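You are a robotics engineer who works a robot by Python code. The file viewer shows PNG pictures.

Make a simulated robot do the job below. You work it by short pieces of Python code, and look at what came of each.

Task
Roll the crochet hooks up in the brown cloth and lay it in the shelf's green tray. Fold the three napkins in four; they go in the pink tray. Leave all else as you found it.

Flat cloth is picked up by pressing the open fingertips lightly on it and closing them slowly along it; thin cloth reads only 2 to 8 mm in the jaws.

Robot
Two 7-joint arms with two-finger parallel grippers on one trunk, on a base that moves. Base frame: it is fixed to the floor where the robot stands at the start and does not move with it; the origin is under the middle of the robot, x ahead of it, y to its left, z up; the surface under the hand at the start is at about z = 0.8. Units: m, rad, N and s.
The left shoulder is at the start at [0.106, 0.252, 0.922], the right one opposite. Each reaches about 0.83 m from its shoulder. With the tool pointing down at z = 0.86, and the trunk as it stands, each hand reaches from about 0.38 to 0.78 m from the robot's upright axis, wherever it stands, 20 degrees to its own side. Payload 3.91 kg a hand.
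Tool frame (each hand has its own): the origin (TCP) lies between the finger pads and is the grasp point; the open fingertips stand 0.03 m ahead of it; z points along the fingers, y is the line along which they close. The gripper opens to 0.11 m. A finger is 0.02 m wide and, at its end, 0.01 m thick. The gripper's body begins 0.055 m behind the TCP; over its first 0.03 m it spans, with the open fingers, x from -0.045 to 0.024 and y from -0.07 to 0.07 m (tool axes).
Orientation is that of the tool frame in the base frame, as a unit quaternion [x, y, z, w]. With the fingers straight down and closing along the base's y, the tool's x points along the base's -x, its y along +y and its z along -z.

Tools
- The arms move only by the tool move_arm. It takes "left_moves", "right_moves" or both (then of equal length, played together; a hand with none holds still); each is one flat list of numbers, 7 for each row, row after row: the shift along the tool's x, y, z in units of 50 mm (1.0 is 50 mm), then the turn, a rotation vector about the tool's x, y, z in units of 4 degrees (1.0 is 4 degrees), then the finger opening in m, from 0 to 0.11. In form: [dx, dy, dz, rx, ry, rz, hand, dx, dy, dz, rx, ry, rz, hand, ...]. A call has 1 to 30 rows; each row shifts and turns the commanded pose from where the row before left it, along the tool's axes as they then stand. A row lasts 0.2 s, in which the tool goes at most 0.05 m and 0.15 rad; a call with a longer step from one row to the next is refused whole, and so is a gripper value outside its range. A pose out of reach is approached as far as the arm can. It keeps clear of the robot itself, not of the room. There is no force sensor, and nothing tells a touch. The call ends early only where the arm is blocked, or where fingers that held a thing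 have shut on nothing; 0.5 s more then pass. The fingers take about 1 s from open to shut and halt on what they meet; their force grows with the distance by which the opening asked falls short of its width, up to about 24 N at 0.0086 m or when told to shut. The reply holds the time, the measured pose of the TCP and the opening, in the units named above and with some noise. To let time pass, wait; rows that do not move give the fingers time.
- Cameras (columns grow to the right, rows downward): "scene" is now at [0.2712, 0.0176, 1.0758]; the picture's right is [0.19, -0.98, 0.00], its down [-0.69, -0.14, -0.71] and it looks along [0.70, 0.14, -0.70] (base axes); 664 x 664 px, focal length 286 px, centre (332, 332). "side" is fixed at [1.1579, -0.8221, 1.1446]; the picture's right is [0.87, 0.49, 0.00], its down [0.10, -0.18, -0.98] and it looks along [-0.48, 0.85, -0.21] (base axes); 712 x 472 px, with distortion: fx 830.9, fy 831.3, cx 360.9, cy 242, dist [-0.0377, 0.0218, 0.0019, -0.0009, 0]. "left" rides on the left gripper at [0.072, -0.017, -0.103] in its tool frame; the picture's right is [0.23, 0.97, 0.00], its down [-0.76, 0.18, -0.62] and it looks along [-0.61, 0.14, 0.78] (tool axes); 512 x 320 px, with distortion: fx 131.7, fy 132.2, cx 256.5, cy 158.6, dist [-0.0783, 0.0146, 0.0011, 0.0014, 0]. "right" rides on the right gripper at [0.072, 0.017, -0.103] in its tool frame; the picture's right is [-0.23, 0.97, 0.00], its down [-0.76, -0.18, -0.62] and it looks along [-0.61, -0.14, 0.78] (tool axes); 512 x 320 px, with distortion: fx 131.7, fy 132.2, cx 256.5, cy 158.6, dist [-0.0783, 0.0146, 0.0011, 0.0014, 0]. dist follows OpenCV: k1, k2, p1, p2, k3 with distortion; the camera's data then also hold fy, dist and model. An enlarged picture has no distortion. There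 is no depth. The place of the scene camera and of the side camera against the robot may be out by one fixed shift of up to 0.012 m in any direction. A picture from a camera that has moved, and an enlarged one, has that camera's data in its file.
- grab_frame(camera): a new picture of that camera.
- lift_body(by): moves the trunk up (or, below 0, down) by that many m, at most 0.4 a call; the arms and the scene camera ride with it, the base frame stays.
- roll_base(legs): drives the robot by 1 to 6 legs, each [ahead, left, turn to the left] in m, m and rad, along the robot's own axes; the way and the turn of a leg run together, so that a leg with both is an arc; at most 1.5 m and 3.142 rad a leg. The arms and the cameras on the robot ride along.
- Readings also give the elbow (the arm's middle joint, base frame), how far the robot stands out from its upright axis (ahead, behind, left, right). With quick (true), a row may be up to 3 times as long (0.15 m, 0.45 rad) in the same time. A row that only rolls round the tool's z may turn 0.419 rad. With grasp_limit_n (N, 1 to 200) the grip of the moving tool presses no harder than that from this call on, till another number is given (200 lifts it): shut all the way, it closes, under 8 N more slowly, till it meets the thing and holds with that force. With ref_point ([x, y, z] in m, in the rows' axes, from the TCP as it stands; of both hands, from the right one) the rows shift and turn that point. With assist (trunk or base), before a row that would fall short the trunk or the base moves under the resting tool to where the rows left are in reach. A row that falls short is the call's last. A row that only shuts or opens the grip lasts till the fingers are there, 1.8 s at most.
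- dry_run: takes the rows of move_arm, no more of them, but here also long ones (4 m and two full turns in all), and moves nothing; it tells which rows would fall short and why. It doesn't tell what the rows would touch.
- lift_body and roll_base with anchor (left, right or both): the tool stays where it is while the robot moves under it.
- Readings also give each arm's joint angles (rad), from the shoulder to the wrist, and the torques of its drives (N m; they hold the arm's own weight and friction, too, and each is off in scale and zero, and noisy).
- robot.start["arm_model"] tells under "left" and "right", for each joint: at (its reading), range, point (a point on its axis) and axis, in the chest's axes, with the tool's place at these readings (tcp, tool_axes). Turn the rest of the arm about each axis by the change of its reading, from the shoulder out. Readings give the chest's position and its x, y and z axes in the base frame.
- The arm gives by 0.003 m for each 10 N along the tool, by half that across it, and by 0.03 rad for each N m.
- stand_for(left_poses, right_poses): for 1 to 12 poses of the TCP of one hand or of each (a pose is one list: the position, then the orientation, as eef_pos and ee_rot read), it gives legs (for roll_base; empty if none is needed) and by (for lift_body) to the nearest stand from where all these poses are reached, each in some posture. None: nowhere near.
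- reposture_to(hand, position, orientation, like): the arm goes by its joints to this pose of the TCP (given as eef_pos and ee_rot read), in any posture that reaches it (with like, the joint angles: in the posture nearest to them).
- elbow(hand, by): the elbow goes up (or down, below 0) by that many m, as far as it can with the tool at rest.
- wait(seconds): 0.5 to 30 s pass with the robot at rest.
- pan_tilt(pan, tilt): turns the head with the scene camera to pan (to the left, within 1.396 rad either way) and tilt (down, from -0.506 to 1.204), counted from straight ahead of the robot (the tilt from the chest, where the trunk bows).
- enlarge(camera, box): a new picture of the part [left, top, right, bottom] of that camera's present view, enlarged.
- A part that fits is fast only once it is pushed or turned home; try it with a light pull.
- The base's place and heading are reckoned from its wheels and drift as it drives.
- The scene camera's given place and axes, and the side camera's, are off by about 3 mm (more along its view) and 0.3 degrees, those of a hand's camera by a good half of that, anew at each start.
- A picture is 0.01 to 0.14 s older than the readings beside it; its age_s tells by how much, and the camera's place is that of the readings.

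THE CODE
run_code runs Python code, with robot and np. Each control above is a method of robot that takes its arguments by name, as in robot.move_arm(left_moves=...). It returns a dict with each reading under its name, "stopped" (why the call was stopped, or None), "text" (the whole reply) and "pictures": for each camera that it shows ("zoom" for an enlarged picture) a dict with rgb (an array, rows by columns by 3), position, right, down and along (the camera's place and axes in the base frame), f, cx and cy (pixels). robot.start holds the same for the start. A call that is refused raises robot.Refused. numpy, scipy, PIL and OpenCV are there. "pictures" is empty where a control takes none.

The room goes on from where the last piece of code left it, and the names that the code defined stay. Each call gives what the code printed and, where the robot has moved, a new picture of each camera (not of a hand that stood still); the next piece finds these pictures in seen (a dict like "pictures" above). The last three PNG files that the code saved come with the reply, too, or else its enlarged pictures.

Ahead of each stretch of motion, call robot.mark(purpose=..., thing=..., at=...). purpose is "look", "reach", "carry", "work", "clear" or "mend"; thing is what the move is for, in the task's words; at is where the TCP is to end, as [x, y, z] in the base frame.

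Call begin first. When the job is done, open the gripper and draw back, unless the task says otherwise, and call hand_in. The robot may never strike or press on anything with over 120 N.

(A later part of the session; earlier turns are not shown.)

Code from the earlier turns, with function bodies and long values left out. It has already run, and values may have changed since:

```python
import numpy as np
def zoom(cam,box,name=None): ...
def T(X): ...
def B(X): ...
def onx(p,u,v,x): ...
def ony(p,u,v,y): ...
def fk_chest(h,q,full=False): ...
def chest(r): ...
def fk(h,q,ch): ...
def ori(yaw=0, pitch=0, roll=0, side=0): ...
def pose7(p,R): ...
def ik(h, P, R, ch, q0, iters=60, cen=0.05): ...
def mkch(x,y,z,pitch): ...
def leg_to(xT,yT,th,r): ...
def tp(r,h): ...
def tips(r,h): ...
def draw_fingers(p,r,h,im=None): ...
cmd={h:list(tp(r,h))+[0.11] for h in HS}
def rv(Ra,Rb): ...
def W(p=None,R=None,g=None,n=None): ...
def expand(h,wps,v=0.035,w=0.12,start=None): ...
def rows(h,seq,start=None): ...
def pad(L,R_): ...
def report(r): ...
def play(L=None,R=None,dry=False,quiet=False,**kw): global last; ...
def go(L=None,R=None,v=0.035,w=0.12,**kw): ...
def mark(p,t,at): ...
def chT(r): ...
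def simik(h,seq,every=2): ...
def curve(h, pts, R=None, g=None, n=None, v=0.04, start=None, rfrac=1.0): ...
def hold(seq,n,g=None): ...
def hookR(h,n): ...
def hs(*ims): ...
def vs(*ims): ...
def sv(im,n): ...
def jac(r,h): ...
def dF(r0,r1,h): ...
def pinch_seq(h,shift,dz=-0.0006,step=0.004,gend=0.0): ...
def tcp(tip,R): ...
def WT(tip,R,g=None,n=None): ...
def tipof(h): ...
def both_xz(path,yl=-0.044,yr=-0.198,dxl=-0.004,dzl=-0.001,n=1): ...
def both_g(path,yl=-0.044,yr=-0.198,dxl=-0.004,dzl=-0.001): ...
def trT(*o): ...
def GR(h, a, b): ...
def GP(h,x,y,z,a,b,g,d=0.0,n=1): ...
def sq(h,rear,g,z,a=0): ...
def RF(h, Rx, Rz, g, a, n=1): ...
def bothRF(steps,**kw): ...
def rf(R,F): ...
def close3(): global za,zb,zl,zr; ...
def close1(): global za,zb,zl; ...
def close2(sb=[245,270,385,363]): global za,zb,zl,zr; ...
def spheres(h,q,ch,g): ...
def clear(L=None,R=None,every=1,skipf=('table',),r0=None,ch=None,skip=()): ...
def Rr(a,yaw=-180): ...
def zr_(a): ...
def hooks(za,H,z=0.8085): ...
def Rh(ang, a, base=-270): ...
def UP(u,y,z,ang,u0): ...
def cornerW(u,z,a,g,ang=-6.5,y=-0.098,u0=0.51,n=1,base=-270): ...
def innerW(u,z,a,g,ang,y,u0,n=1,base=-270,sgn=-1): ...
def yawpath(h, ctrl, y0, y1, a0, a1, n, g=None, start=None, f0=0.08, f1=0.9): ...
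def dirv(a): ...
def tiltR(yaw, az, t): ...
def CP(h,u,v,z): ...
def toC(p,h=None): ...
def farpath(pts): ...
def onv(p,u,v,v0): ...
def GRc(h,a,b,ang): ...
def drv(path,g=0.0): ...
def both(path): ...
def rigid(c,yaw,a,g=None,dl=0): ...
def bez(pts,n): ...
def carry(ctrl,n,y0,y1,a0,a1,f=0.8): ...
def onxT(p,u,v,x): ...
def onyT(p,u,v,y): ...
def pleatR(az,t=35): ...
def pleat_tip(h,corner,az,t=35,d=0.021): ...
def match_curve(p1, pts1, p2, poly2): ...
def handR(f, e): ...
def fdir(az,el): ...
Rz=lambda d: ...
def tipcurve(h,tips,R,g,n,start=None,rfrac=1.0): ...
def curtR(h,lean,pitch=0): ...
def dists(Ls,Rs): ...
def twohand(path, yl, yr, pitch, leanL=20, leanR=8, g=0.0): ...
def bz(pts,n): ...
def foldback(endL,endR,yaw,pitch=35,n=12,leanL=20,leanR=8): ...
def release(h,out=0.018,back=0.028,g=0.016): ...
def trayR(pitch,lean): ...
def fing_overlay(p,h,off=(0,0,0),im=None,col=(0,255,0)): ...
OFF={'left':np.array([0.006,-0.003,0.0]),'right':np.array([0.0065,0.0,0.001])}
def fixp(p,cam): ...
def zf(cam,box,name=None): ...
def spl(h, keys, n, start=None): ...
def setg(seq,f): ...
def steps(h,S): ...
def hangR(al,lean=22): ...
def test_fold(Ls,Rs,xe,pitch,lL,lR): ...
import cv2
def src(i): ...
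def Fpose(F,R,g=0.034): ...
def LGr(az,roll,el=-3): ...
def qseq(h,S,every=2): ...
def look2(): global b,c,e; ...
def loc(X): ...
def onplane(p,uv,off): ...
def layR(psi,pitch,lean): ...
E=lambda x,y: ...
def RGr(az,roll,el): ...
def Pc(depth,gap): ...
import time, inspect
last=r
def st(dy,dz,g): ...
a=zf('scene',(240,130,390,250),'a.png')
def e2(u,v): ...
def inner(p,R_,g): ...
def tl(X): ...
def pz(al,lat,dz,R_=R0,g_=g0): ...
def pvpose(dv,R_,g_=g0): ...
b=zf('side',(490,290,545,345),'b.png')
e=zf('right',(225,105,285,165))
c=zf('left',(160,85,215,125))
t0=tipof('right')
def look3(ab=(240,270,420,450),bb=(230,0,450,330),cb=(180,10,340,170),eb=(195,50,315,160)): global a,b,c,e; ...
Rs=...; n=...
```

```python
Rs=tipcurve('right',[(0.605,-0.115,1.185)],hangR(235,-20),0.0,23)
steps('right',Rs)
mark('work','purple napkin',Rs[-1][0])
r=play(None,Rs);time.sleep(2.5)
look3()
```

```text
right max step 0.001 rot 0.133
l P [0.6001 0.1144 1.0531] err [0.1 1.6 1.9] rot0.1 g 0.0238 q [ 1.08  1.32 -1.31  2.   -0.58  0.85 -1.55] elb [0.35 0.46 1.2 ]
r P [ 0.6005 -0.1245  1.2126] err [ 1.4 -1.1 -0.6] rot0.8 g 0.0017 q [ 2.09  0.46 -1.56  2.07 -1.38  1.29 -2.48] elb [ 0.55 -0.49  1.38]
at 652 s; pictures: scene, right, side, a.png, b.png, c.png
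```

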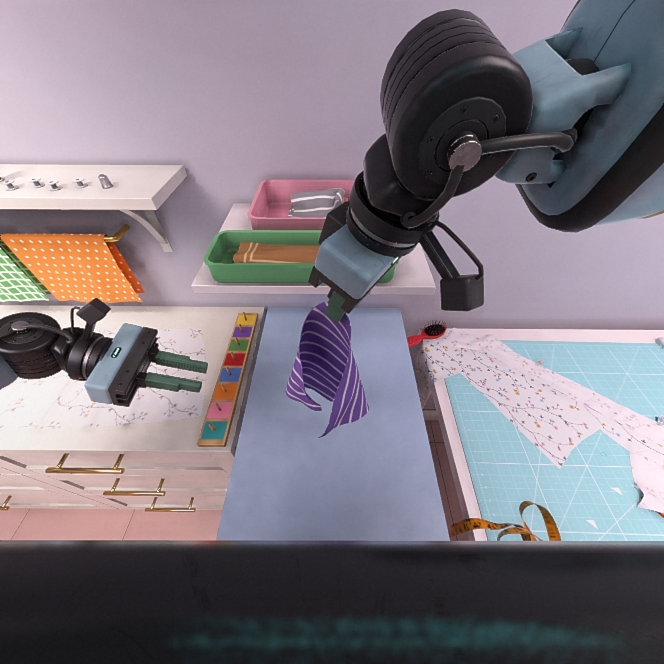

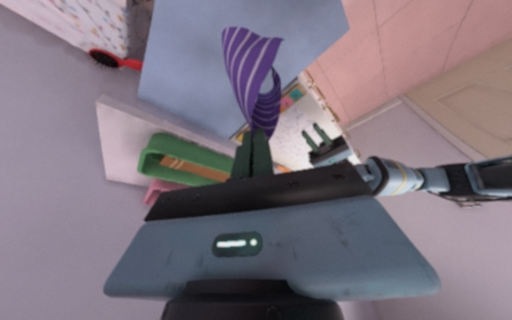

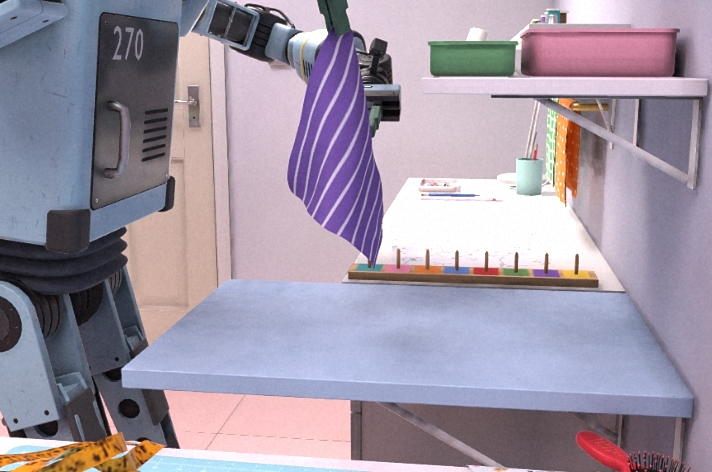

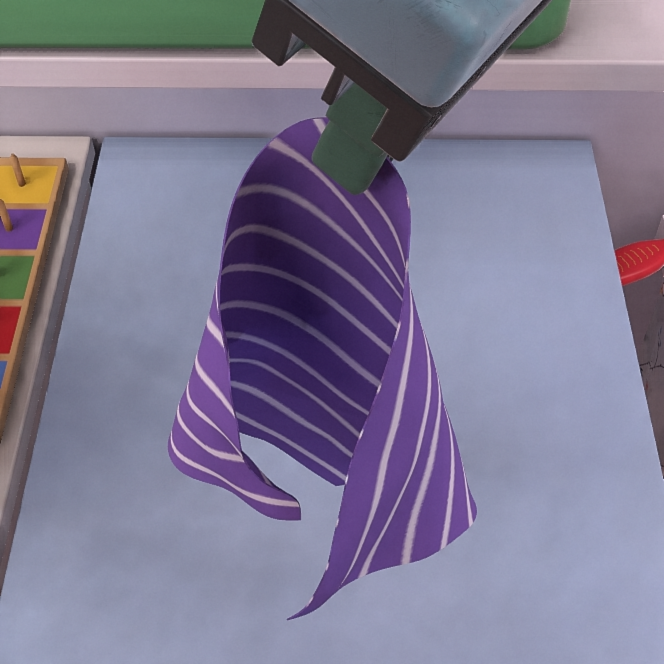

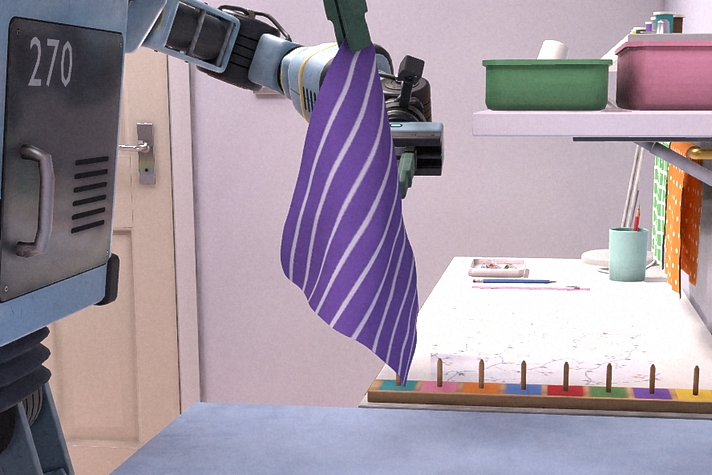

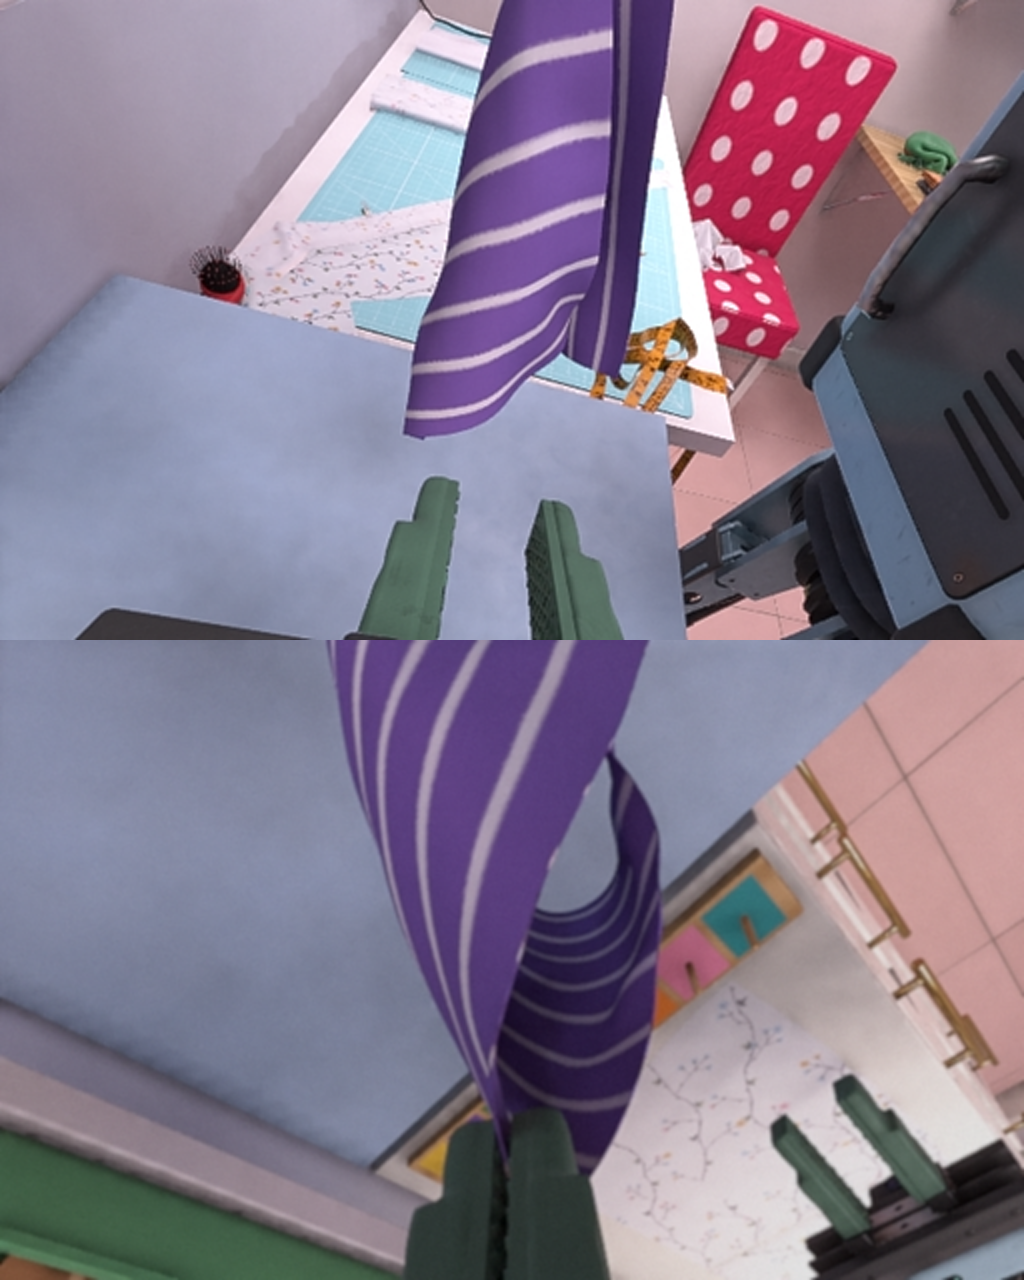

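```python
look3((295,375,375,455),(255,130,375,250),(240,65,320,130),(210,10,310,90))
```

```text
at 652 s; pictures: a.png, b.png, c.png
```

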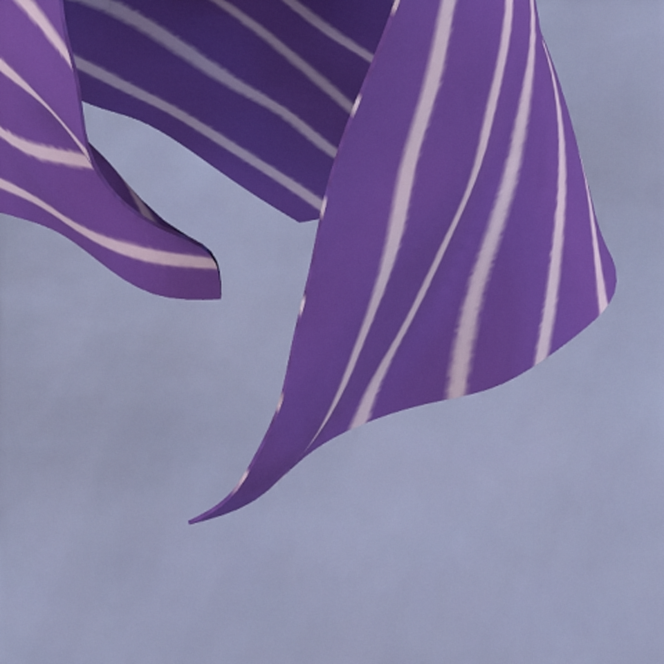

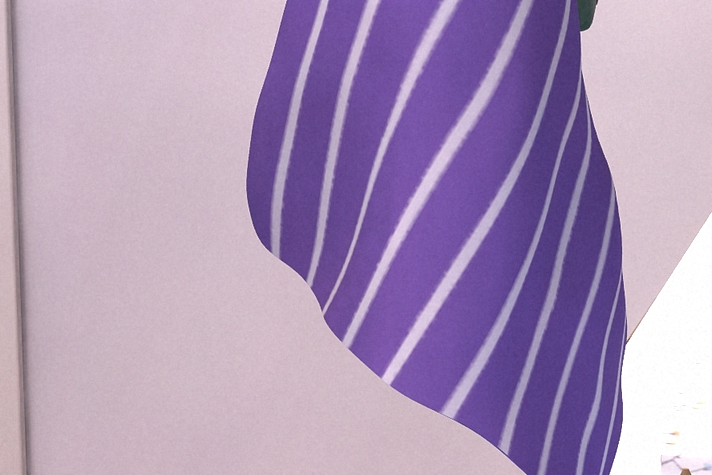

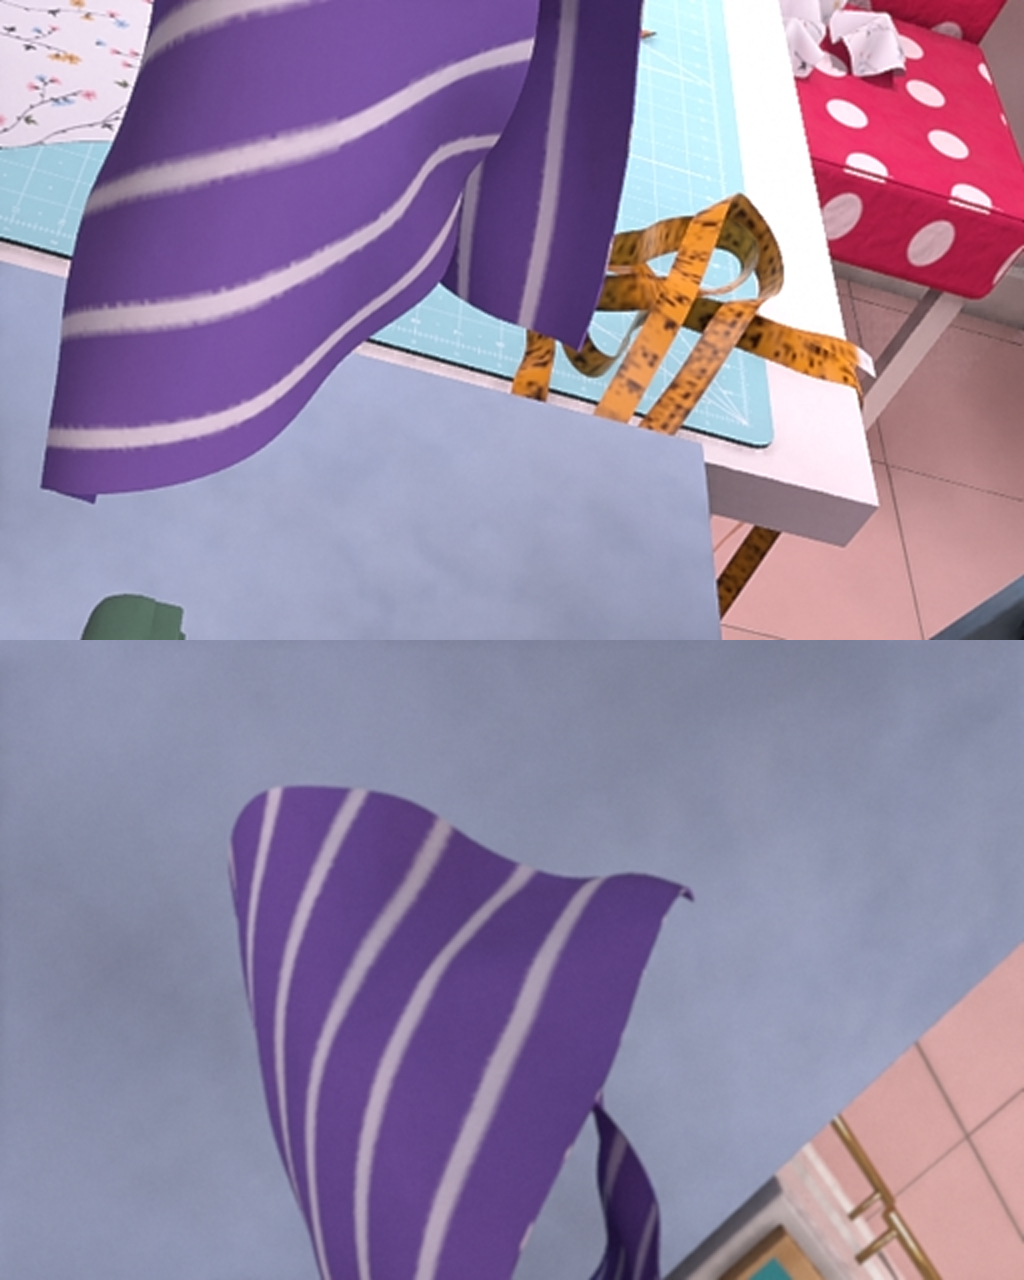

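```python
def c2(u,v): return (c,u/2,v/2)
def e3(u,v): return (e,u/2,(v-640)/2)
CB,er=trT((a,189,522),c2(584,348),e3(693,900));print('B',CB,er)
S1,er=trT((a,305,452),c2(526,326),e3(596,878),(b,277,256));print('s1',S1,er)
S2,er=trT((a,358,427),c2(464,300),e3(528,868),(b,311,288));print('s2',S2,er)
U=match_curve(c,[(304,125),(315,60),(320,5)],e,[(346,130),(330,142),(315,185),(298,230),(262,305)])
U2=match_curve(c,[(304,125),(315,60)],a,[(189,522),(225,497),(250,465),(275,410),(290,350)])
print('D',trT((a,220,298),c2(441,284),e3(596,1102)))
h1=(S1-CB)/np.linalg.norm(S1-CB);h2=(U[0]-CB)/np.linalg.norm(U[0]-CB);nrm=np.cross(h1,h2);print(h1,h2,nrm,np.degrees(np.arctan2(h1[1],h1[0])))
```

```text
B [ 0.524  -0.0907  0.9839] [0.0015, 0.0033, 0.0038]
s1 [ 0.5383 -0.1105  0.9756] [0.0029, 0.0068, 0.0038, 0.0004]
s2 [ 0.5507 -0.1228  0.9674] [0.0013, 0.0038, 0.0028, 0.0022]
(304, 125) [346. 130.] [ 0.525  -0.0999  1.0039] [0.0019, 0.0019]
(315, 60) [342. 133.] [ 0.5284 -0.1094  1.0277] [0.0001, 0.0001]
(320, 5) [328. 148.] [ 0.5345 -0.1162  1.0456] [0.0, 0.0]
(304, 125) [236. 483.] [ 0.5234 -0.0985  1.0046] [0.0, 0.0]
(315, 60) [279. 396.] [ 0.5293 -0.1065  1.029 ] [0.0, 0.0]
D (array([ 0.5654, -0.0879,  0.9955]), [0.0064, 0.005, 0.0073])
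[ 0.5533 -0.768  -0.3226] [ 0.0462 -0.4174  0.9075] [-0.8316 -0.517  -0.1954] -54.231698240507335
at 652 s; pictures: none, as the robot has not moved
```

```python
t0=tipof('right')-OFF['right'];rot=-32;t1=np.array([0.63,-0.125,1.185]);n=10
Rs=tipcurve('right',[t1],hangR(235+rot,-20),0.0,n)
Kp=t1-OFF['right']+Rz(rot)@(CB-t0);print(Kp)
RG=LGr(-89,-10,-18)
Ls=tipcurve('left',[Kp+OFF['left']-0.032*RG[:,2]+0.005*RG[:,0]],RG,0.024,n)
steps('left',Ls);steps('right',Rs);clear(Ls,Rs)
mark('reach','purple napkin',Ls[-1][0])
r=play(Ls,Rs)
time.sleep(2.5)
look3((265,360,345,440),(270,120,400,250),(215,70,305,160),(215,10,315,90))
```

```text
[ 0.5732 -0.0649  0.9839]
left max step 0.016 rot 0.021
right max step 0.003 rot 0.067
{} jointmargin {'left': np.float64(0.41), 'right': np.float64(0.44)}
l P [ 0.5771 -0.0096  1.0101] err [-0.3  0.9  2.3] rot0.2 g 0.0238 q [ 1.02  1.07 -1.42  2.11 -0.77  0.48 -1.6 ] elb [0.41 0.42 1.15]
r P [ 0.6218 -0.1309  1.2126] err [ 1.3 -1.8 -0.6] rot0.8 g 0.0017 q [ 2.17  0.4  -1.64  2.03 -1.45  1.36 -1.91] elb [ 0.54 -0.46  1.41]
at 656 s; pictures: scene, right, left, side, a.png, b.png, c.png
```

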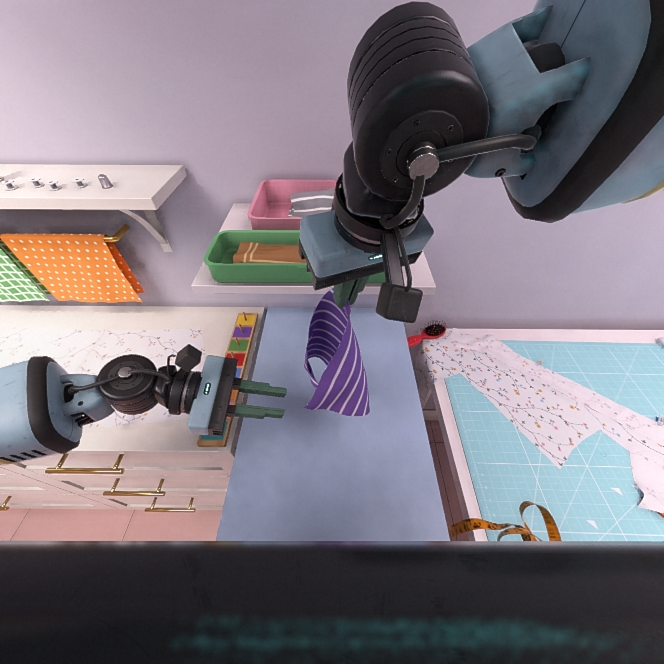

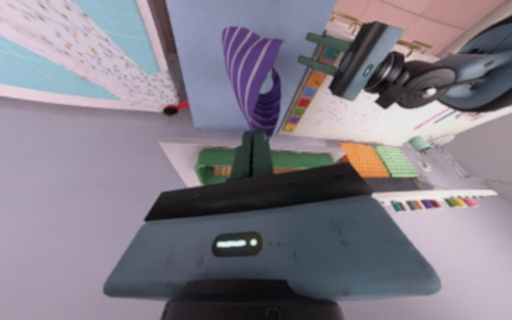

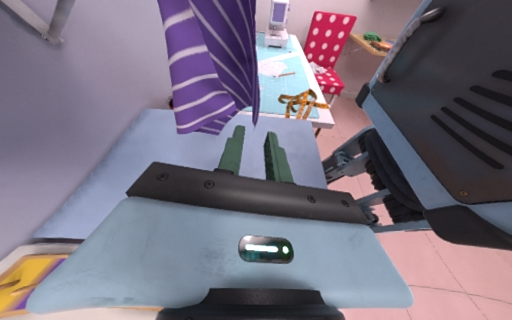

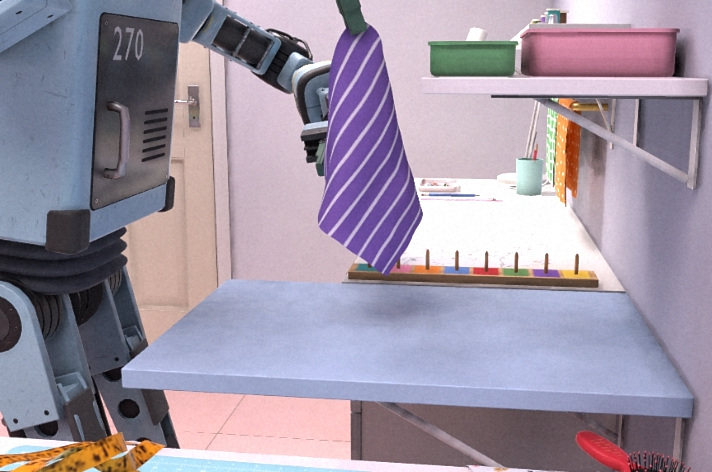

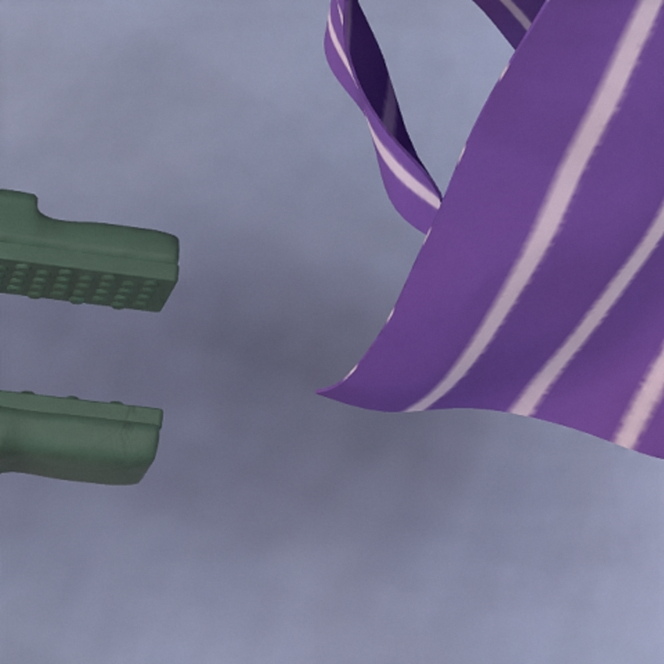

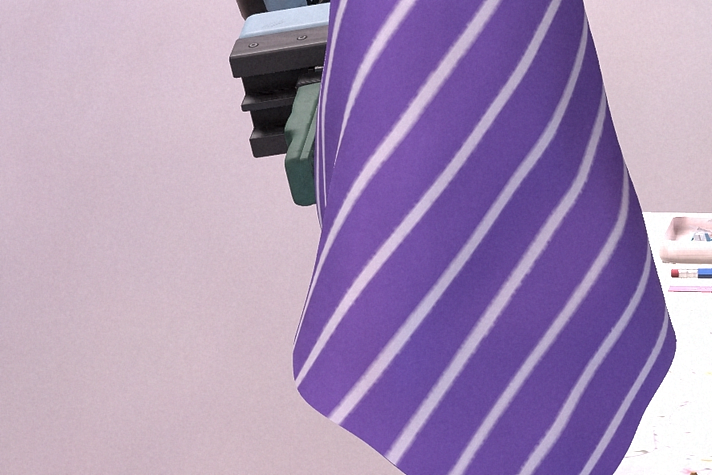

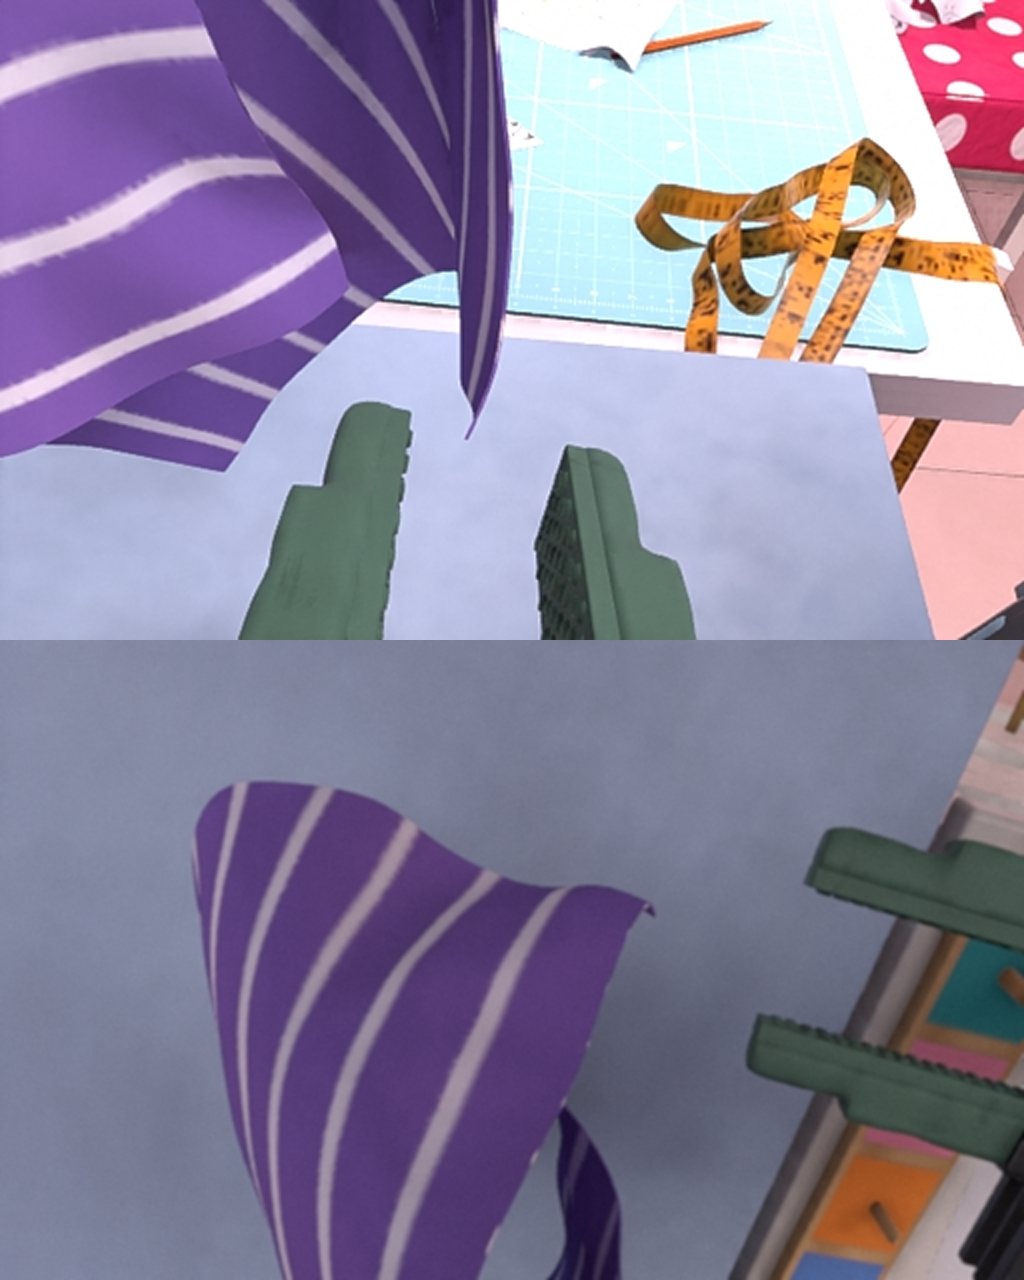

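```python
P,R=tp(last,'left')
def tlL(X): return np.round(R.T@(X+OFF['left']-P),4)
for k,v in {'B':[(a,317,392),c2(466,438)],'B3':[(a,317,392),c2(466,438),e3(655,915)],'far tip top pad':[(a,177,281),c2(411,412)],'near tip top pad':[(a,162,410),c2(568,446)],'s1':[(a,417,410),c2(472,402)],'D':[c2(347,285),e3(563,1100)]}.items():
    X,er=trT(*v);print(k,X,er,tlL(X))
```

```text
B [ 0.5762 -0.0627  0.9848] [0.0, 0.0] [-0.0073 -0.0027  0.0612]
B3 [ 0.5774 -0.0645  0.9827] [0.002, 0.0012, 0.0024] [-0.0088 -0.0037  0.0636]
far tip top pad [ 0.5846 -0.0368  1.0148] [0.0, 0.0] [ 0.0115 -0.015   0.0275]
near tip top pad [ 0.5595 -0.0362  1.0105] [0.0, 0.0] [0.0114 0.0105 0.0278]
s1 [ 0.5759 -0.0825  0.9766] [0.0004, 0.0004] [-0.0088 -0.0018  0.0826]
D [ 0.6075 -0.0834  1.0053] [0.0067, 0.0067] [ 0.0135 -0.0375  0.0753]
at 656 s; pictures: none, as the robot has not moved
```

```python
P0,R0,g0=cmd['left']
Ls=tipcurve('left',[P0+R0@[-0.0035,-0.0003,0.0545+0.03]],R0,0.02,5)
r=play(Ls,None);time.sleep(0.6)
look3((275,365,345,435),(270,120,400,250),(225,90,295,160),(245,15,315,75))
```

```text
l P [ 0.579  -0.061   0.9898] err [-0.1  0.3  2.1] rot0.2 g 0.0207 q [ 1.09  0.92 -1.55  2.07 -0.86  0.35 -1.52] elb [0.44 0.39 1.13]
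r P [ 0.622  -0.1308  1.213 ] err [ 1.5 -1.8 -0.2] rot0.9 g 0.0017 q [ 2.18  0.4  -1.64  2.03 -1.45  1.36 -1.91] elb [ 0.55 -0.46  1.41]
at 658 s; pictures: scene, left, side, a.png, b.png, c.png
```

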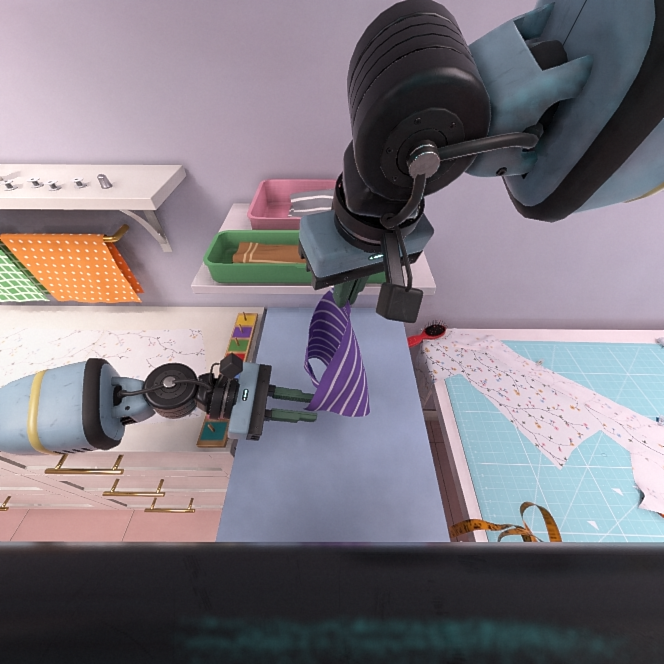

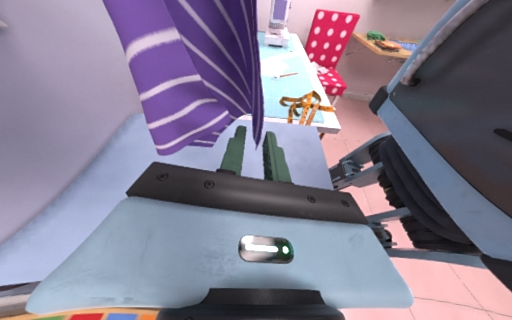

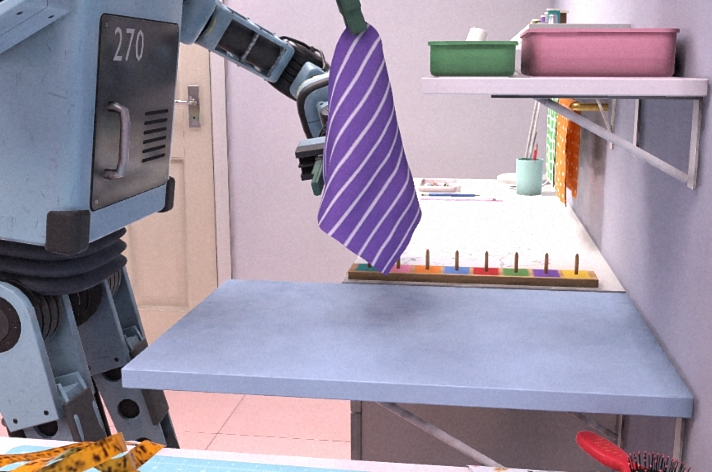

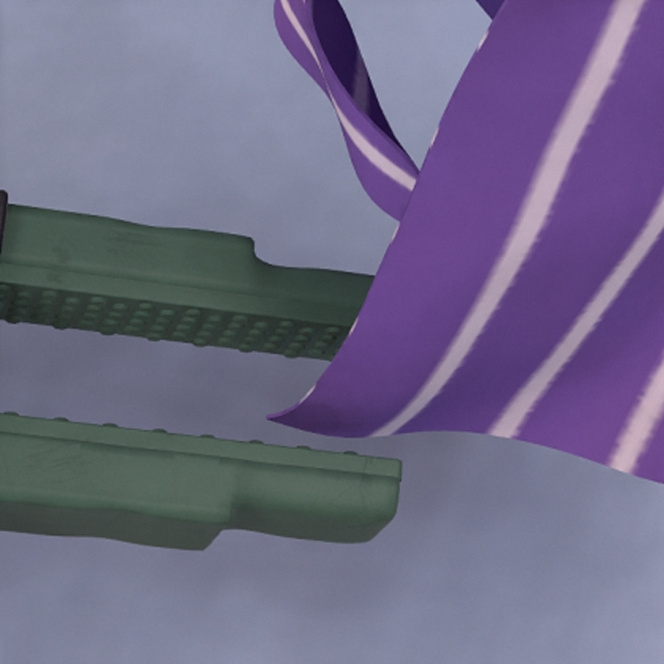

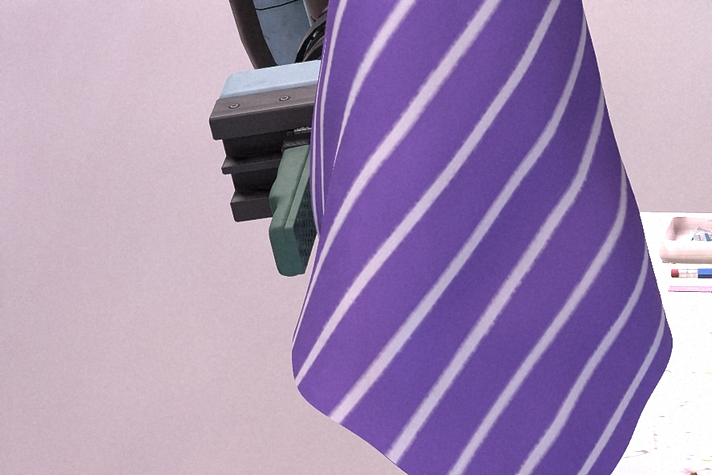

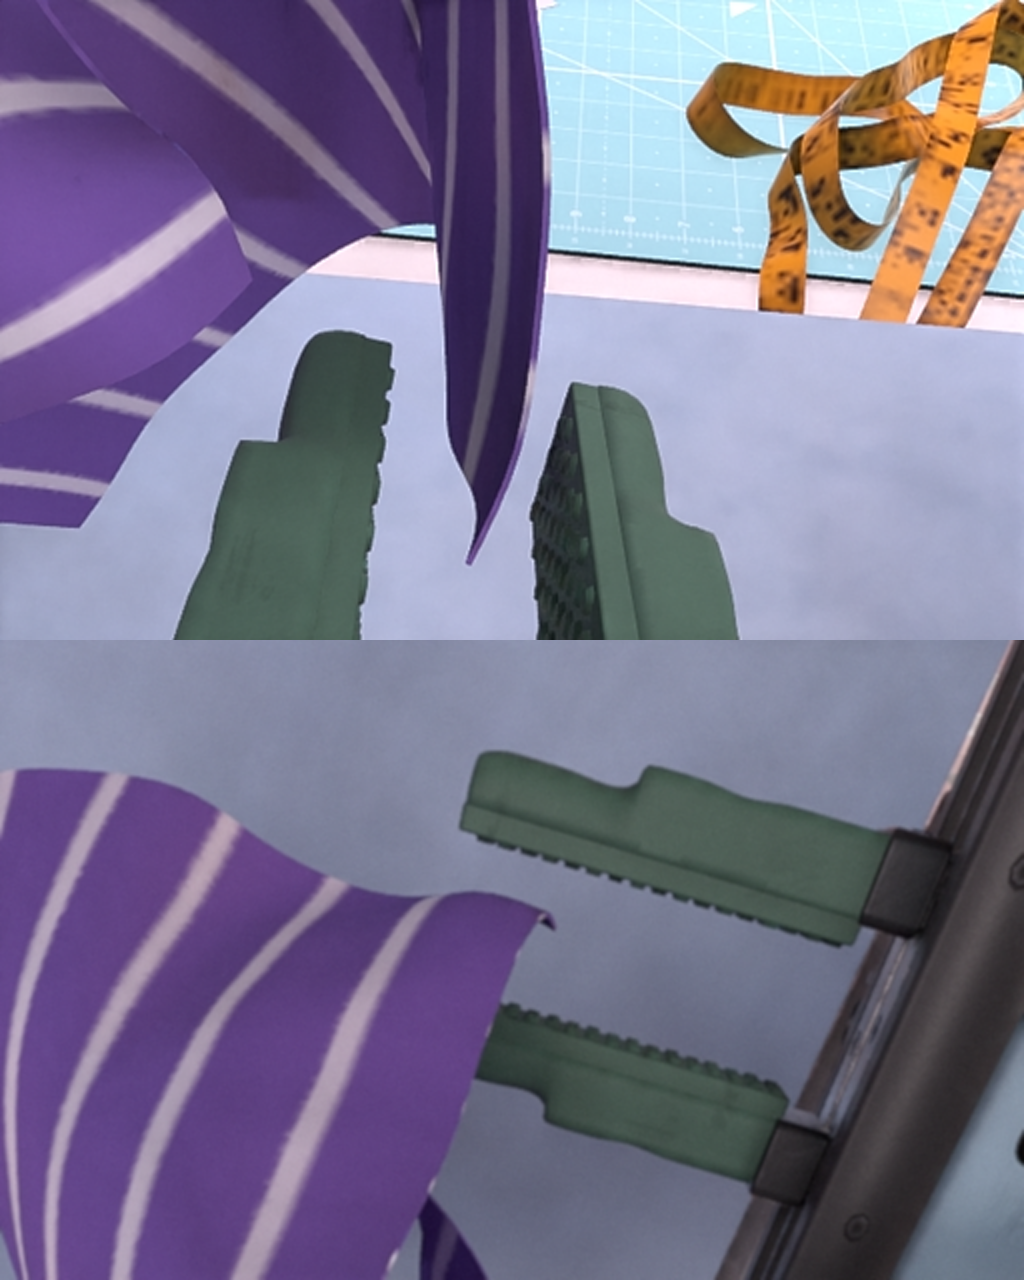

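```python
P,R=tp(last,'left')
K,er=trT((a,267,417),c2(470,563));print(K,er,tlL(K))
P0,R0,g0=cmd['left']
r=play([(P0,R0,0.013),(P0,R0,0.0),(P0,R0,0.0)],None)
n=24
Rs=spl('right',[(8,(0.605,-0.155,1.155),hangR(168,-8)),(16,(0.578,-0.195,1.11),hangR(128,8)),(24,(0.563,-0.213,1.07),curtR('right',18))],n)
Ls=spl('left',[(6,(0.577,-0.075,0.985),LGr(-90,-6,-26)),(13,(0.57,-0.048,1.015),LGr(-90,0,-48)),(24,(0.565,-0.015,1.07),curtR('left',5))],n)
steps('left',Ls);steps('right',Rs);dists(Ls,Rs);print(clear(Ls,Rs));play(Ls,Rs,dry=True)
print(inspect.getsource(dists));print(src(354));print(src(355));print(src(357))
```

```text
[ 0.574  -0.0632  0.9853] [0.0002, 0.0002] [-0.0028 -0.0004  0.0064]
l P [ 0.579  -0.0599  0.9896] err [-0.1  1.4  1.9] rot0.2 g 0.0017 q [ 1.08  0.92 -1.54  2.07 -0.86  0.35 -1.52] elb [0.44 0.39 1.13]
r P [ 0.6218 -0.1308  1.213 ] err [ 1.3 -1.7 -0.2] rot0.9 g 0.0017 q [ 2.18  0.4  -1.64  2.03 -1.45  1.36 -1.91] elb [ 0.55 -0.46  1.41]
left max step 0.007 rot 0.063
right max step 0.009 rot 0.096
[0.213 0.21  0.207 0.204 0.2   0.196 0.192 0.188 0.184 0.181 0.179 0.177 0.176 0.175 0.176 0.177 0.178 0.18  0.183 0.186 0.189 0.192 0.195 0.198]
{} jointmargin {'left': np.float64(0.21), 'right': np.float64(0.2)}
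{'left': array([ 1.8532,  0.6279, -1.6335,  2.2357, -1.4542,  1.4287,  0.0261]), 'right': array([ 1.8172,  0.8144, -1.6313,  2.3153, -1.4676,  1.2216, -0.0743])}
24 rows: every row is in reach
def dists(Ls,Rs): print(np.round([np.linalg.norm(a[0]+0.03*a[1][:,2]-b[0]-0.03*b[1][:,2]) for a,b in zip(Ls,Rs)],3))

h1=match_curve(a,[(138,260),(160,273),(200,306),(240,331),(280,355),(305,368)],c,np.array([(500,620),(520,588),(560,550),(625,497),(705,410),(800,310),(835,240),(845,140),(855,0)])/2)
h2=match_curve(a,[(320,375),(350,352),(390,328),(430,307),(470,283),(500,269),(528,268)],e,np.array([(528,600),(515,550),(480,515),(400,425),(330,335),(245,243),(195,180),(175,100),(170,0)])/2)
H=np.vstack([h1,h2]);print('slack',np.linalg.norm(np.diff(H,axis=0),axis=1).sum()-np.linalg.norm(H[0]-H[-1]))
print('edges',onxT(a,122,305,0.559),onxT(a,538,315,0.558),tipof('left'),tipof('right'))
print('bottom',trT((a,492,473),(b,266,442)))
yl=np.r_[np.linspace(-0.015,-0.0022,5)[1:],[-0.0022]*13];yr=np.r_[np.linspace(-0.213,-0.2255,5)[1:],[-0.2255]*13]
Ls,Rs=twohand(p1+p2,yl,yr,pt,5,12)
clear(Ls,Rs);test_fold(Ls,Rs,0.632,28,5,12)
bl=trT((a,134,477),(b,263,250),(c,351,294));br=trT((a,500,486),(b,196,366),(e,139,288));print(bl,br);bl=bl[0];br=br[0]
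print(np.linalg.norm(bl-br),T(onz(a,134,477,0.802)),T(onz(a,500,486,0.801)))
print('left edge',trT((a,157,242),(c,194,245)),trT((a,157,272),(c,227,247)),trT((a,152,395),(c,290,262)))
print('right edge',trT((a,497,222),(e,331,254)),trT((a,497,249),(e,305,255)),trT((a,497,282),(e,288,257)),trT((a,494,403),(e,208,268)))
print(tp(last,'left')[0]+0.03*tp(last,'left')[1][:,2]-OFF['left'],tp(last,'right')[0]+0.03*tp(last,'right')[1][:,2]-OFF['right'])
at 659 s; pictures: scene, left, side
```

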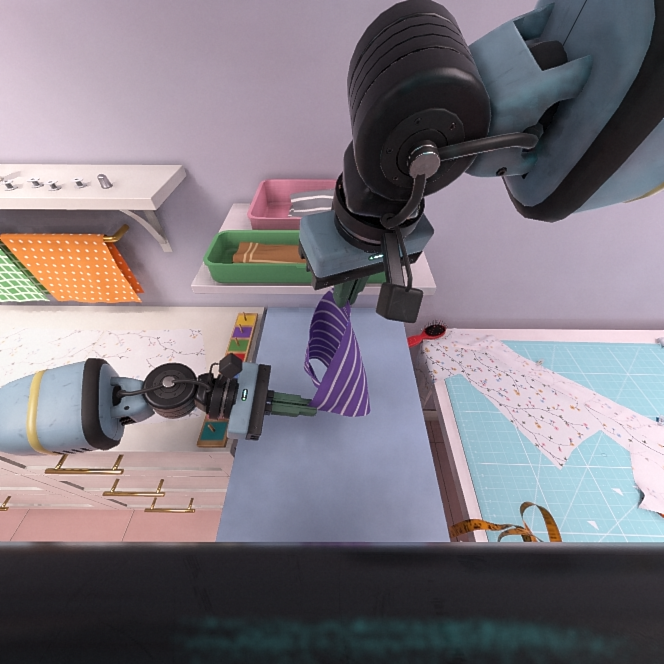

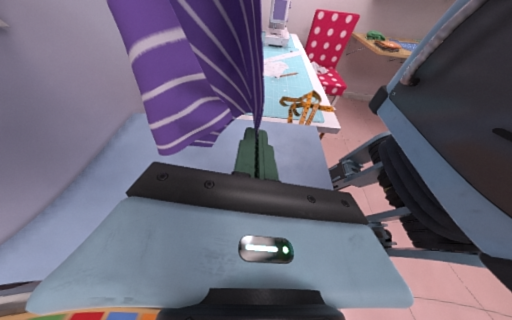

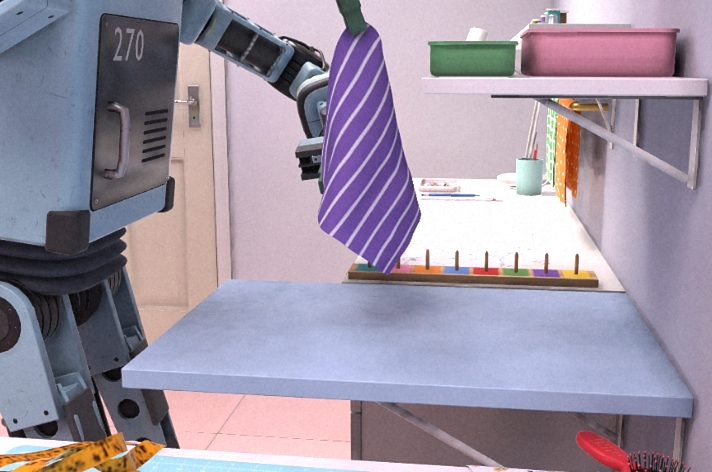

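```python
mark('work','purple napkin',Ls[-1][0])
r=play(Ls,Rs)
time.sleep(1.0)
look3((220,290,450,520),(200,80,460,330),(190,0,330,140),(180,0,320,140))
```

```text
l P [ 0.565  -0.0113  1.102 ] err [0.  1.1 2.1] rot0.6 g 0.0017 q [ 2.33  0.5  -2.14  2.24 -1.23  0.98 -0.09] elb [0.51 0.28 1.43]
r P [ 0.5652 -0.2251  1.098 ] err [ 2.2 -2.8 -0.5] rot0.8 g 0.0017 q [ 2.1   0.78 -1.95  2.31 -1.37  1.   -0.14] elb [ 0.5  -0.58  1.35]
at 665 s; pictures: scene, right, left, side, a.png, b.png, c.png
```

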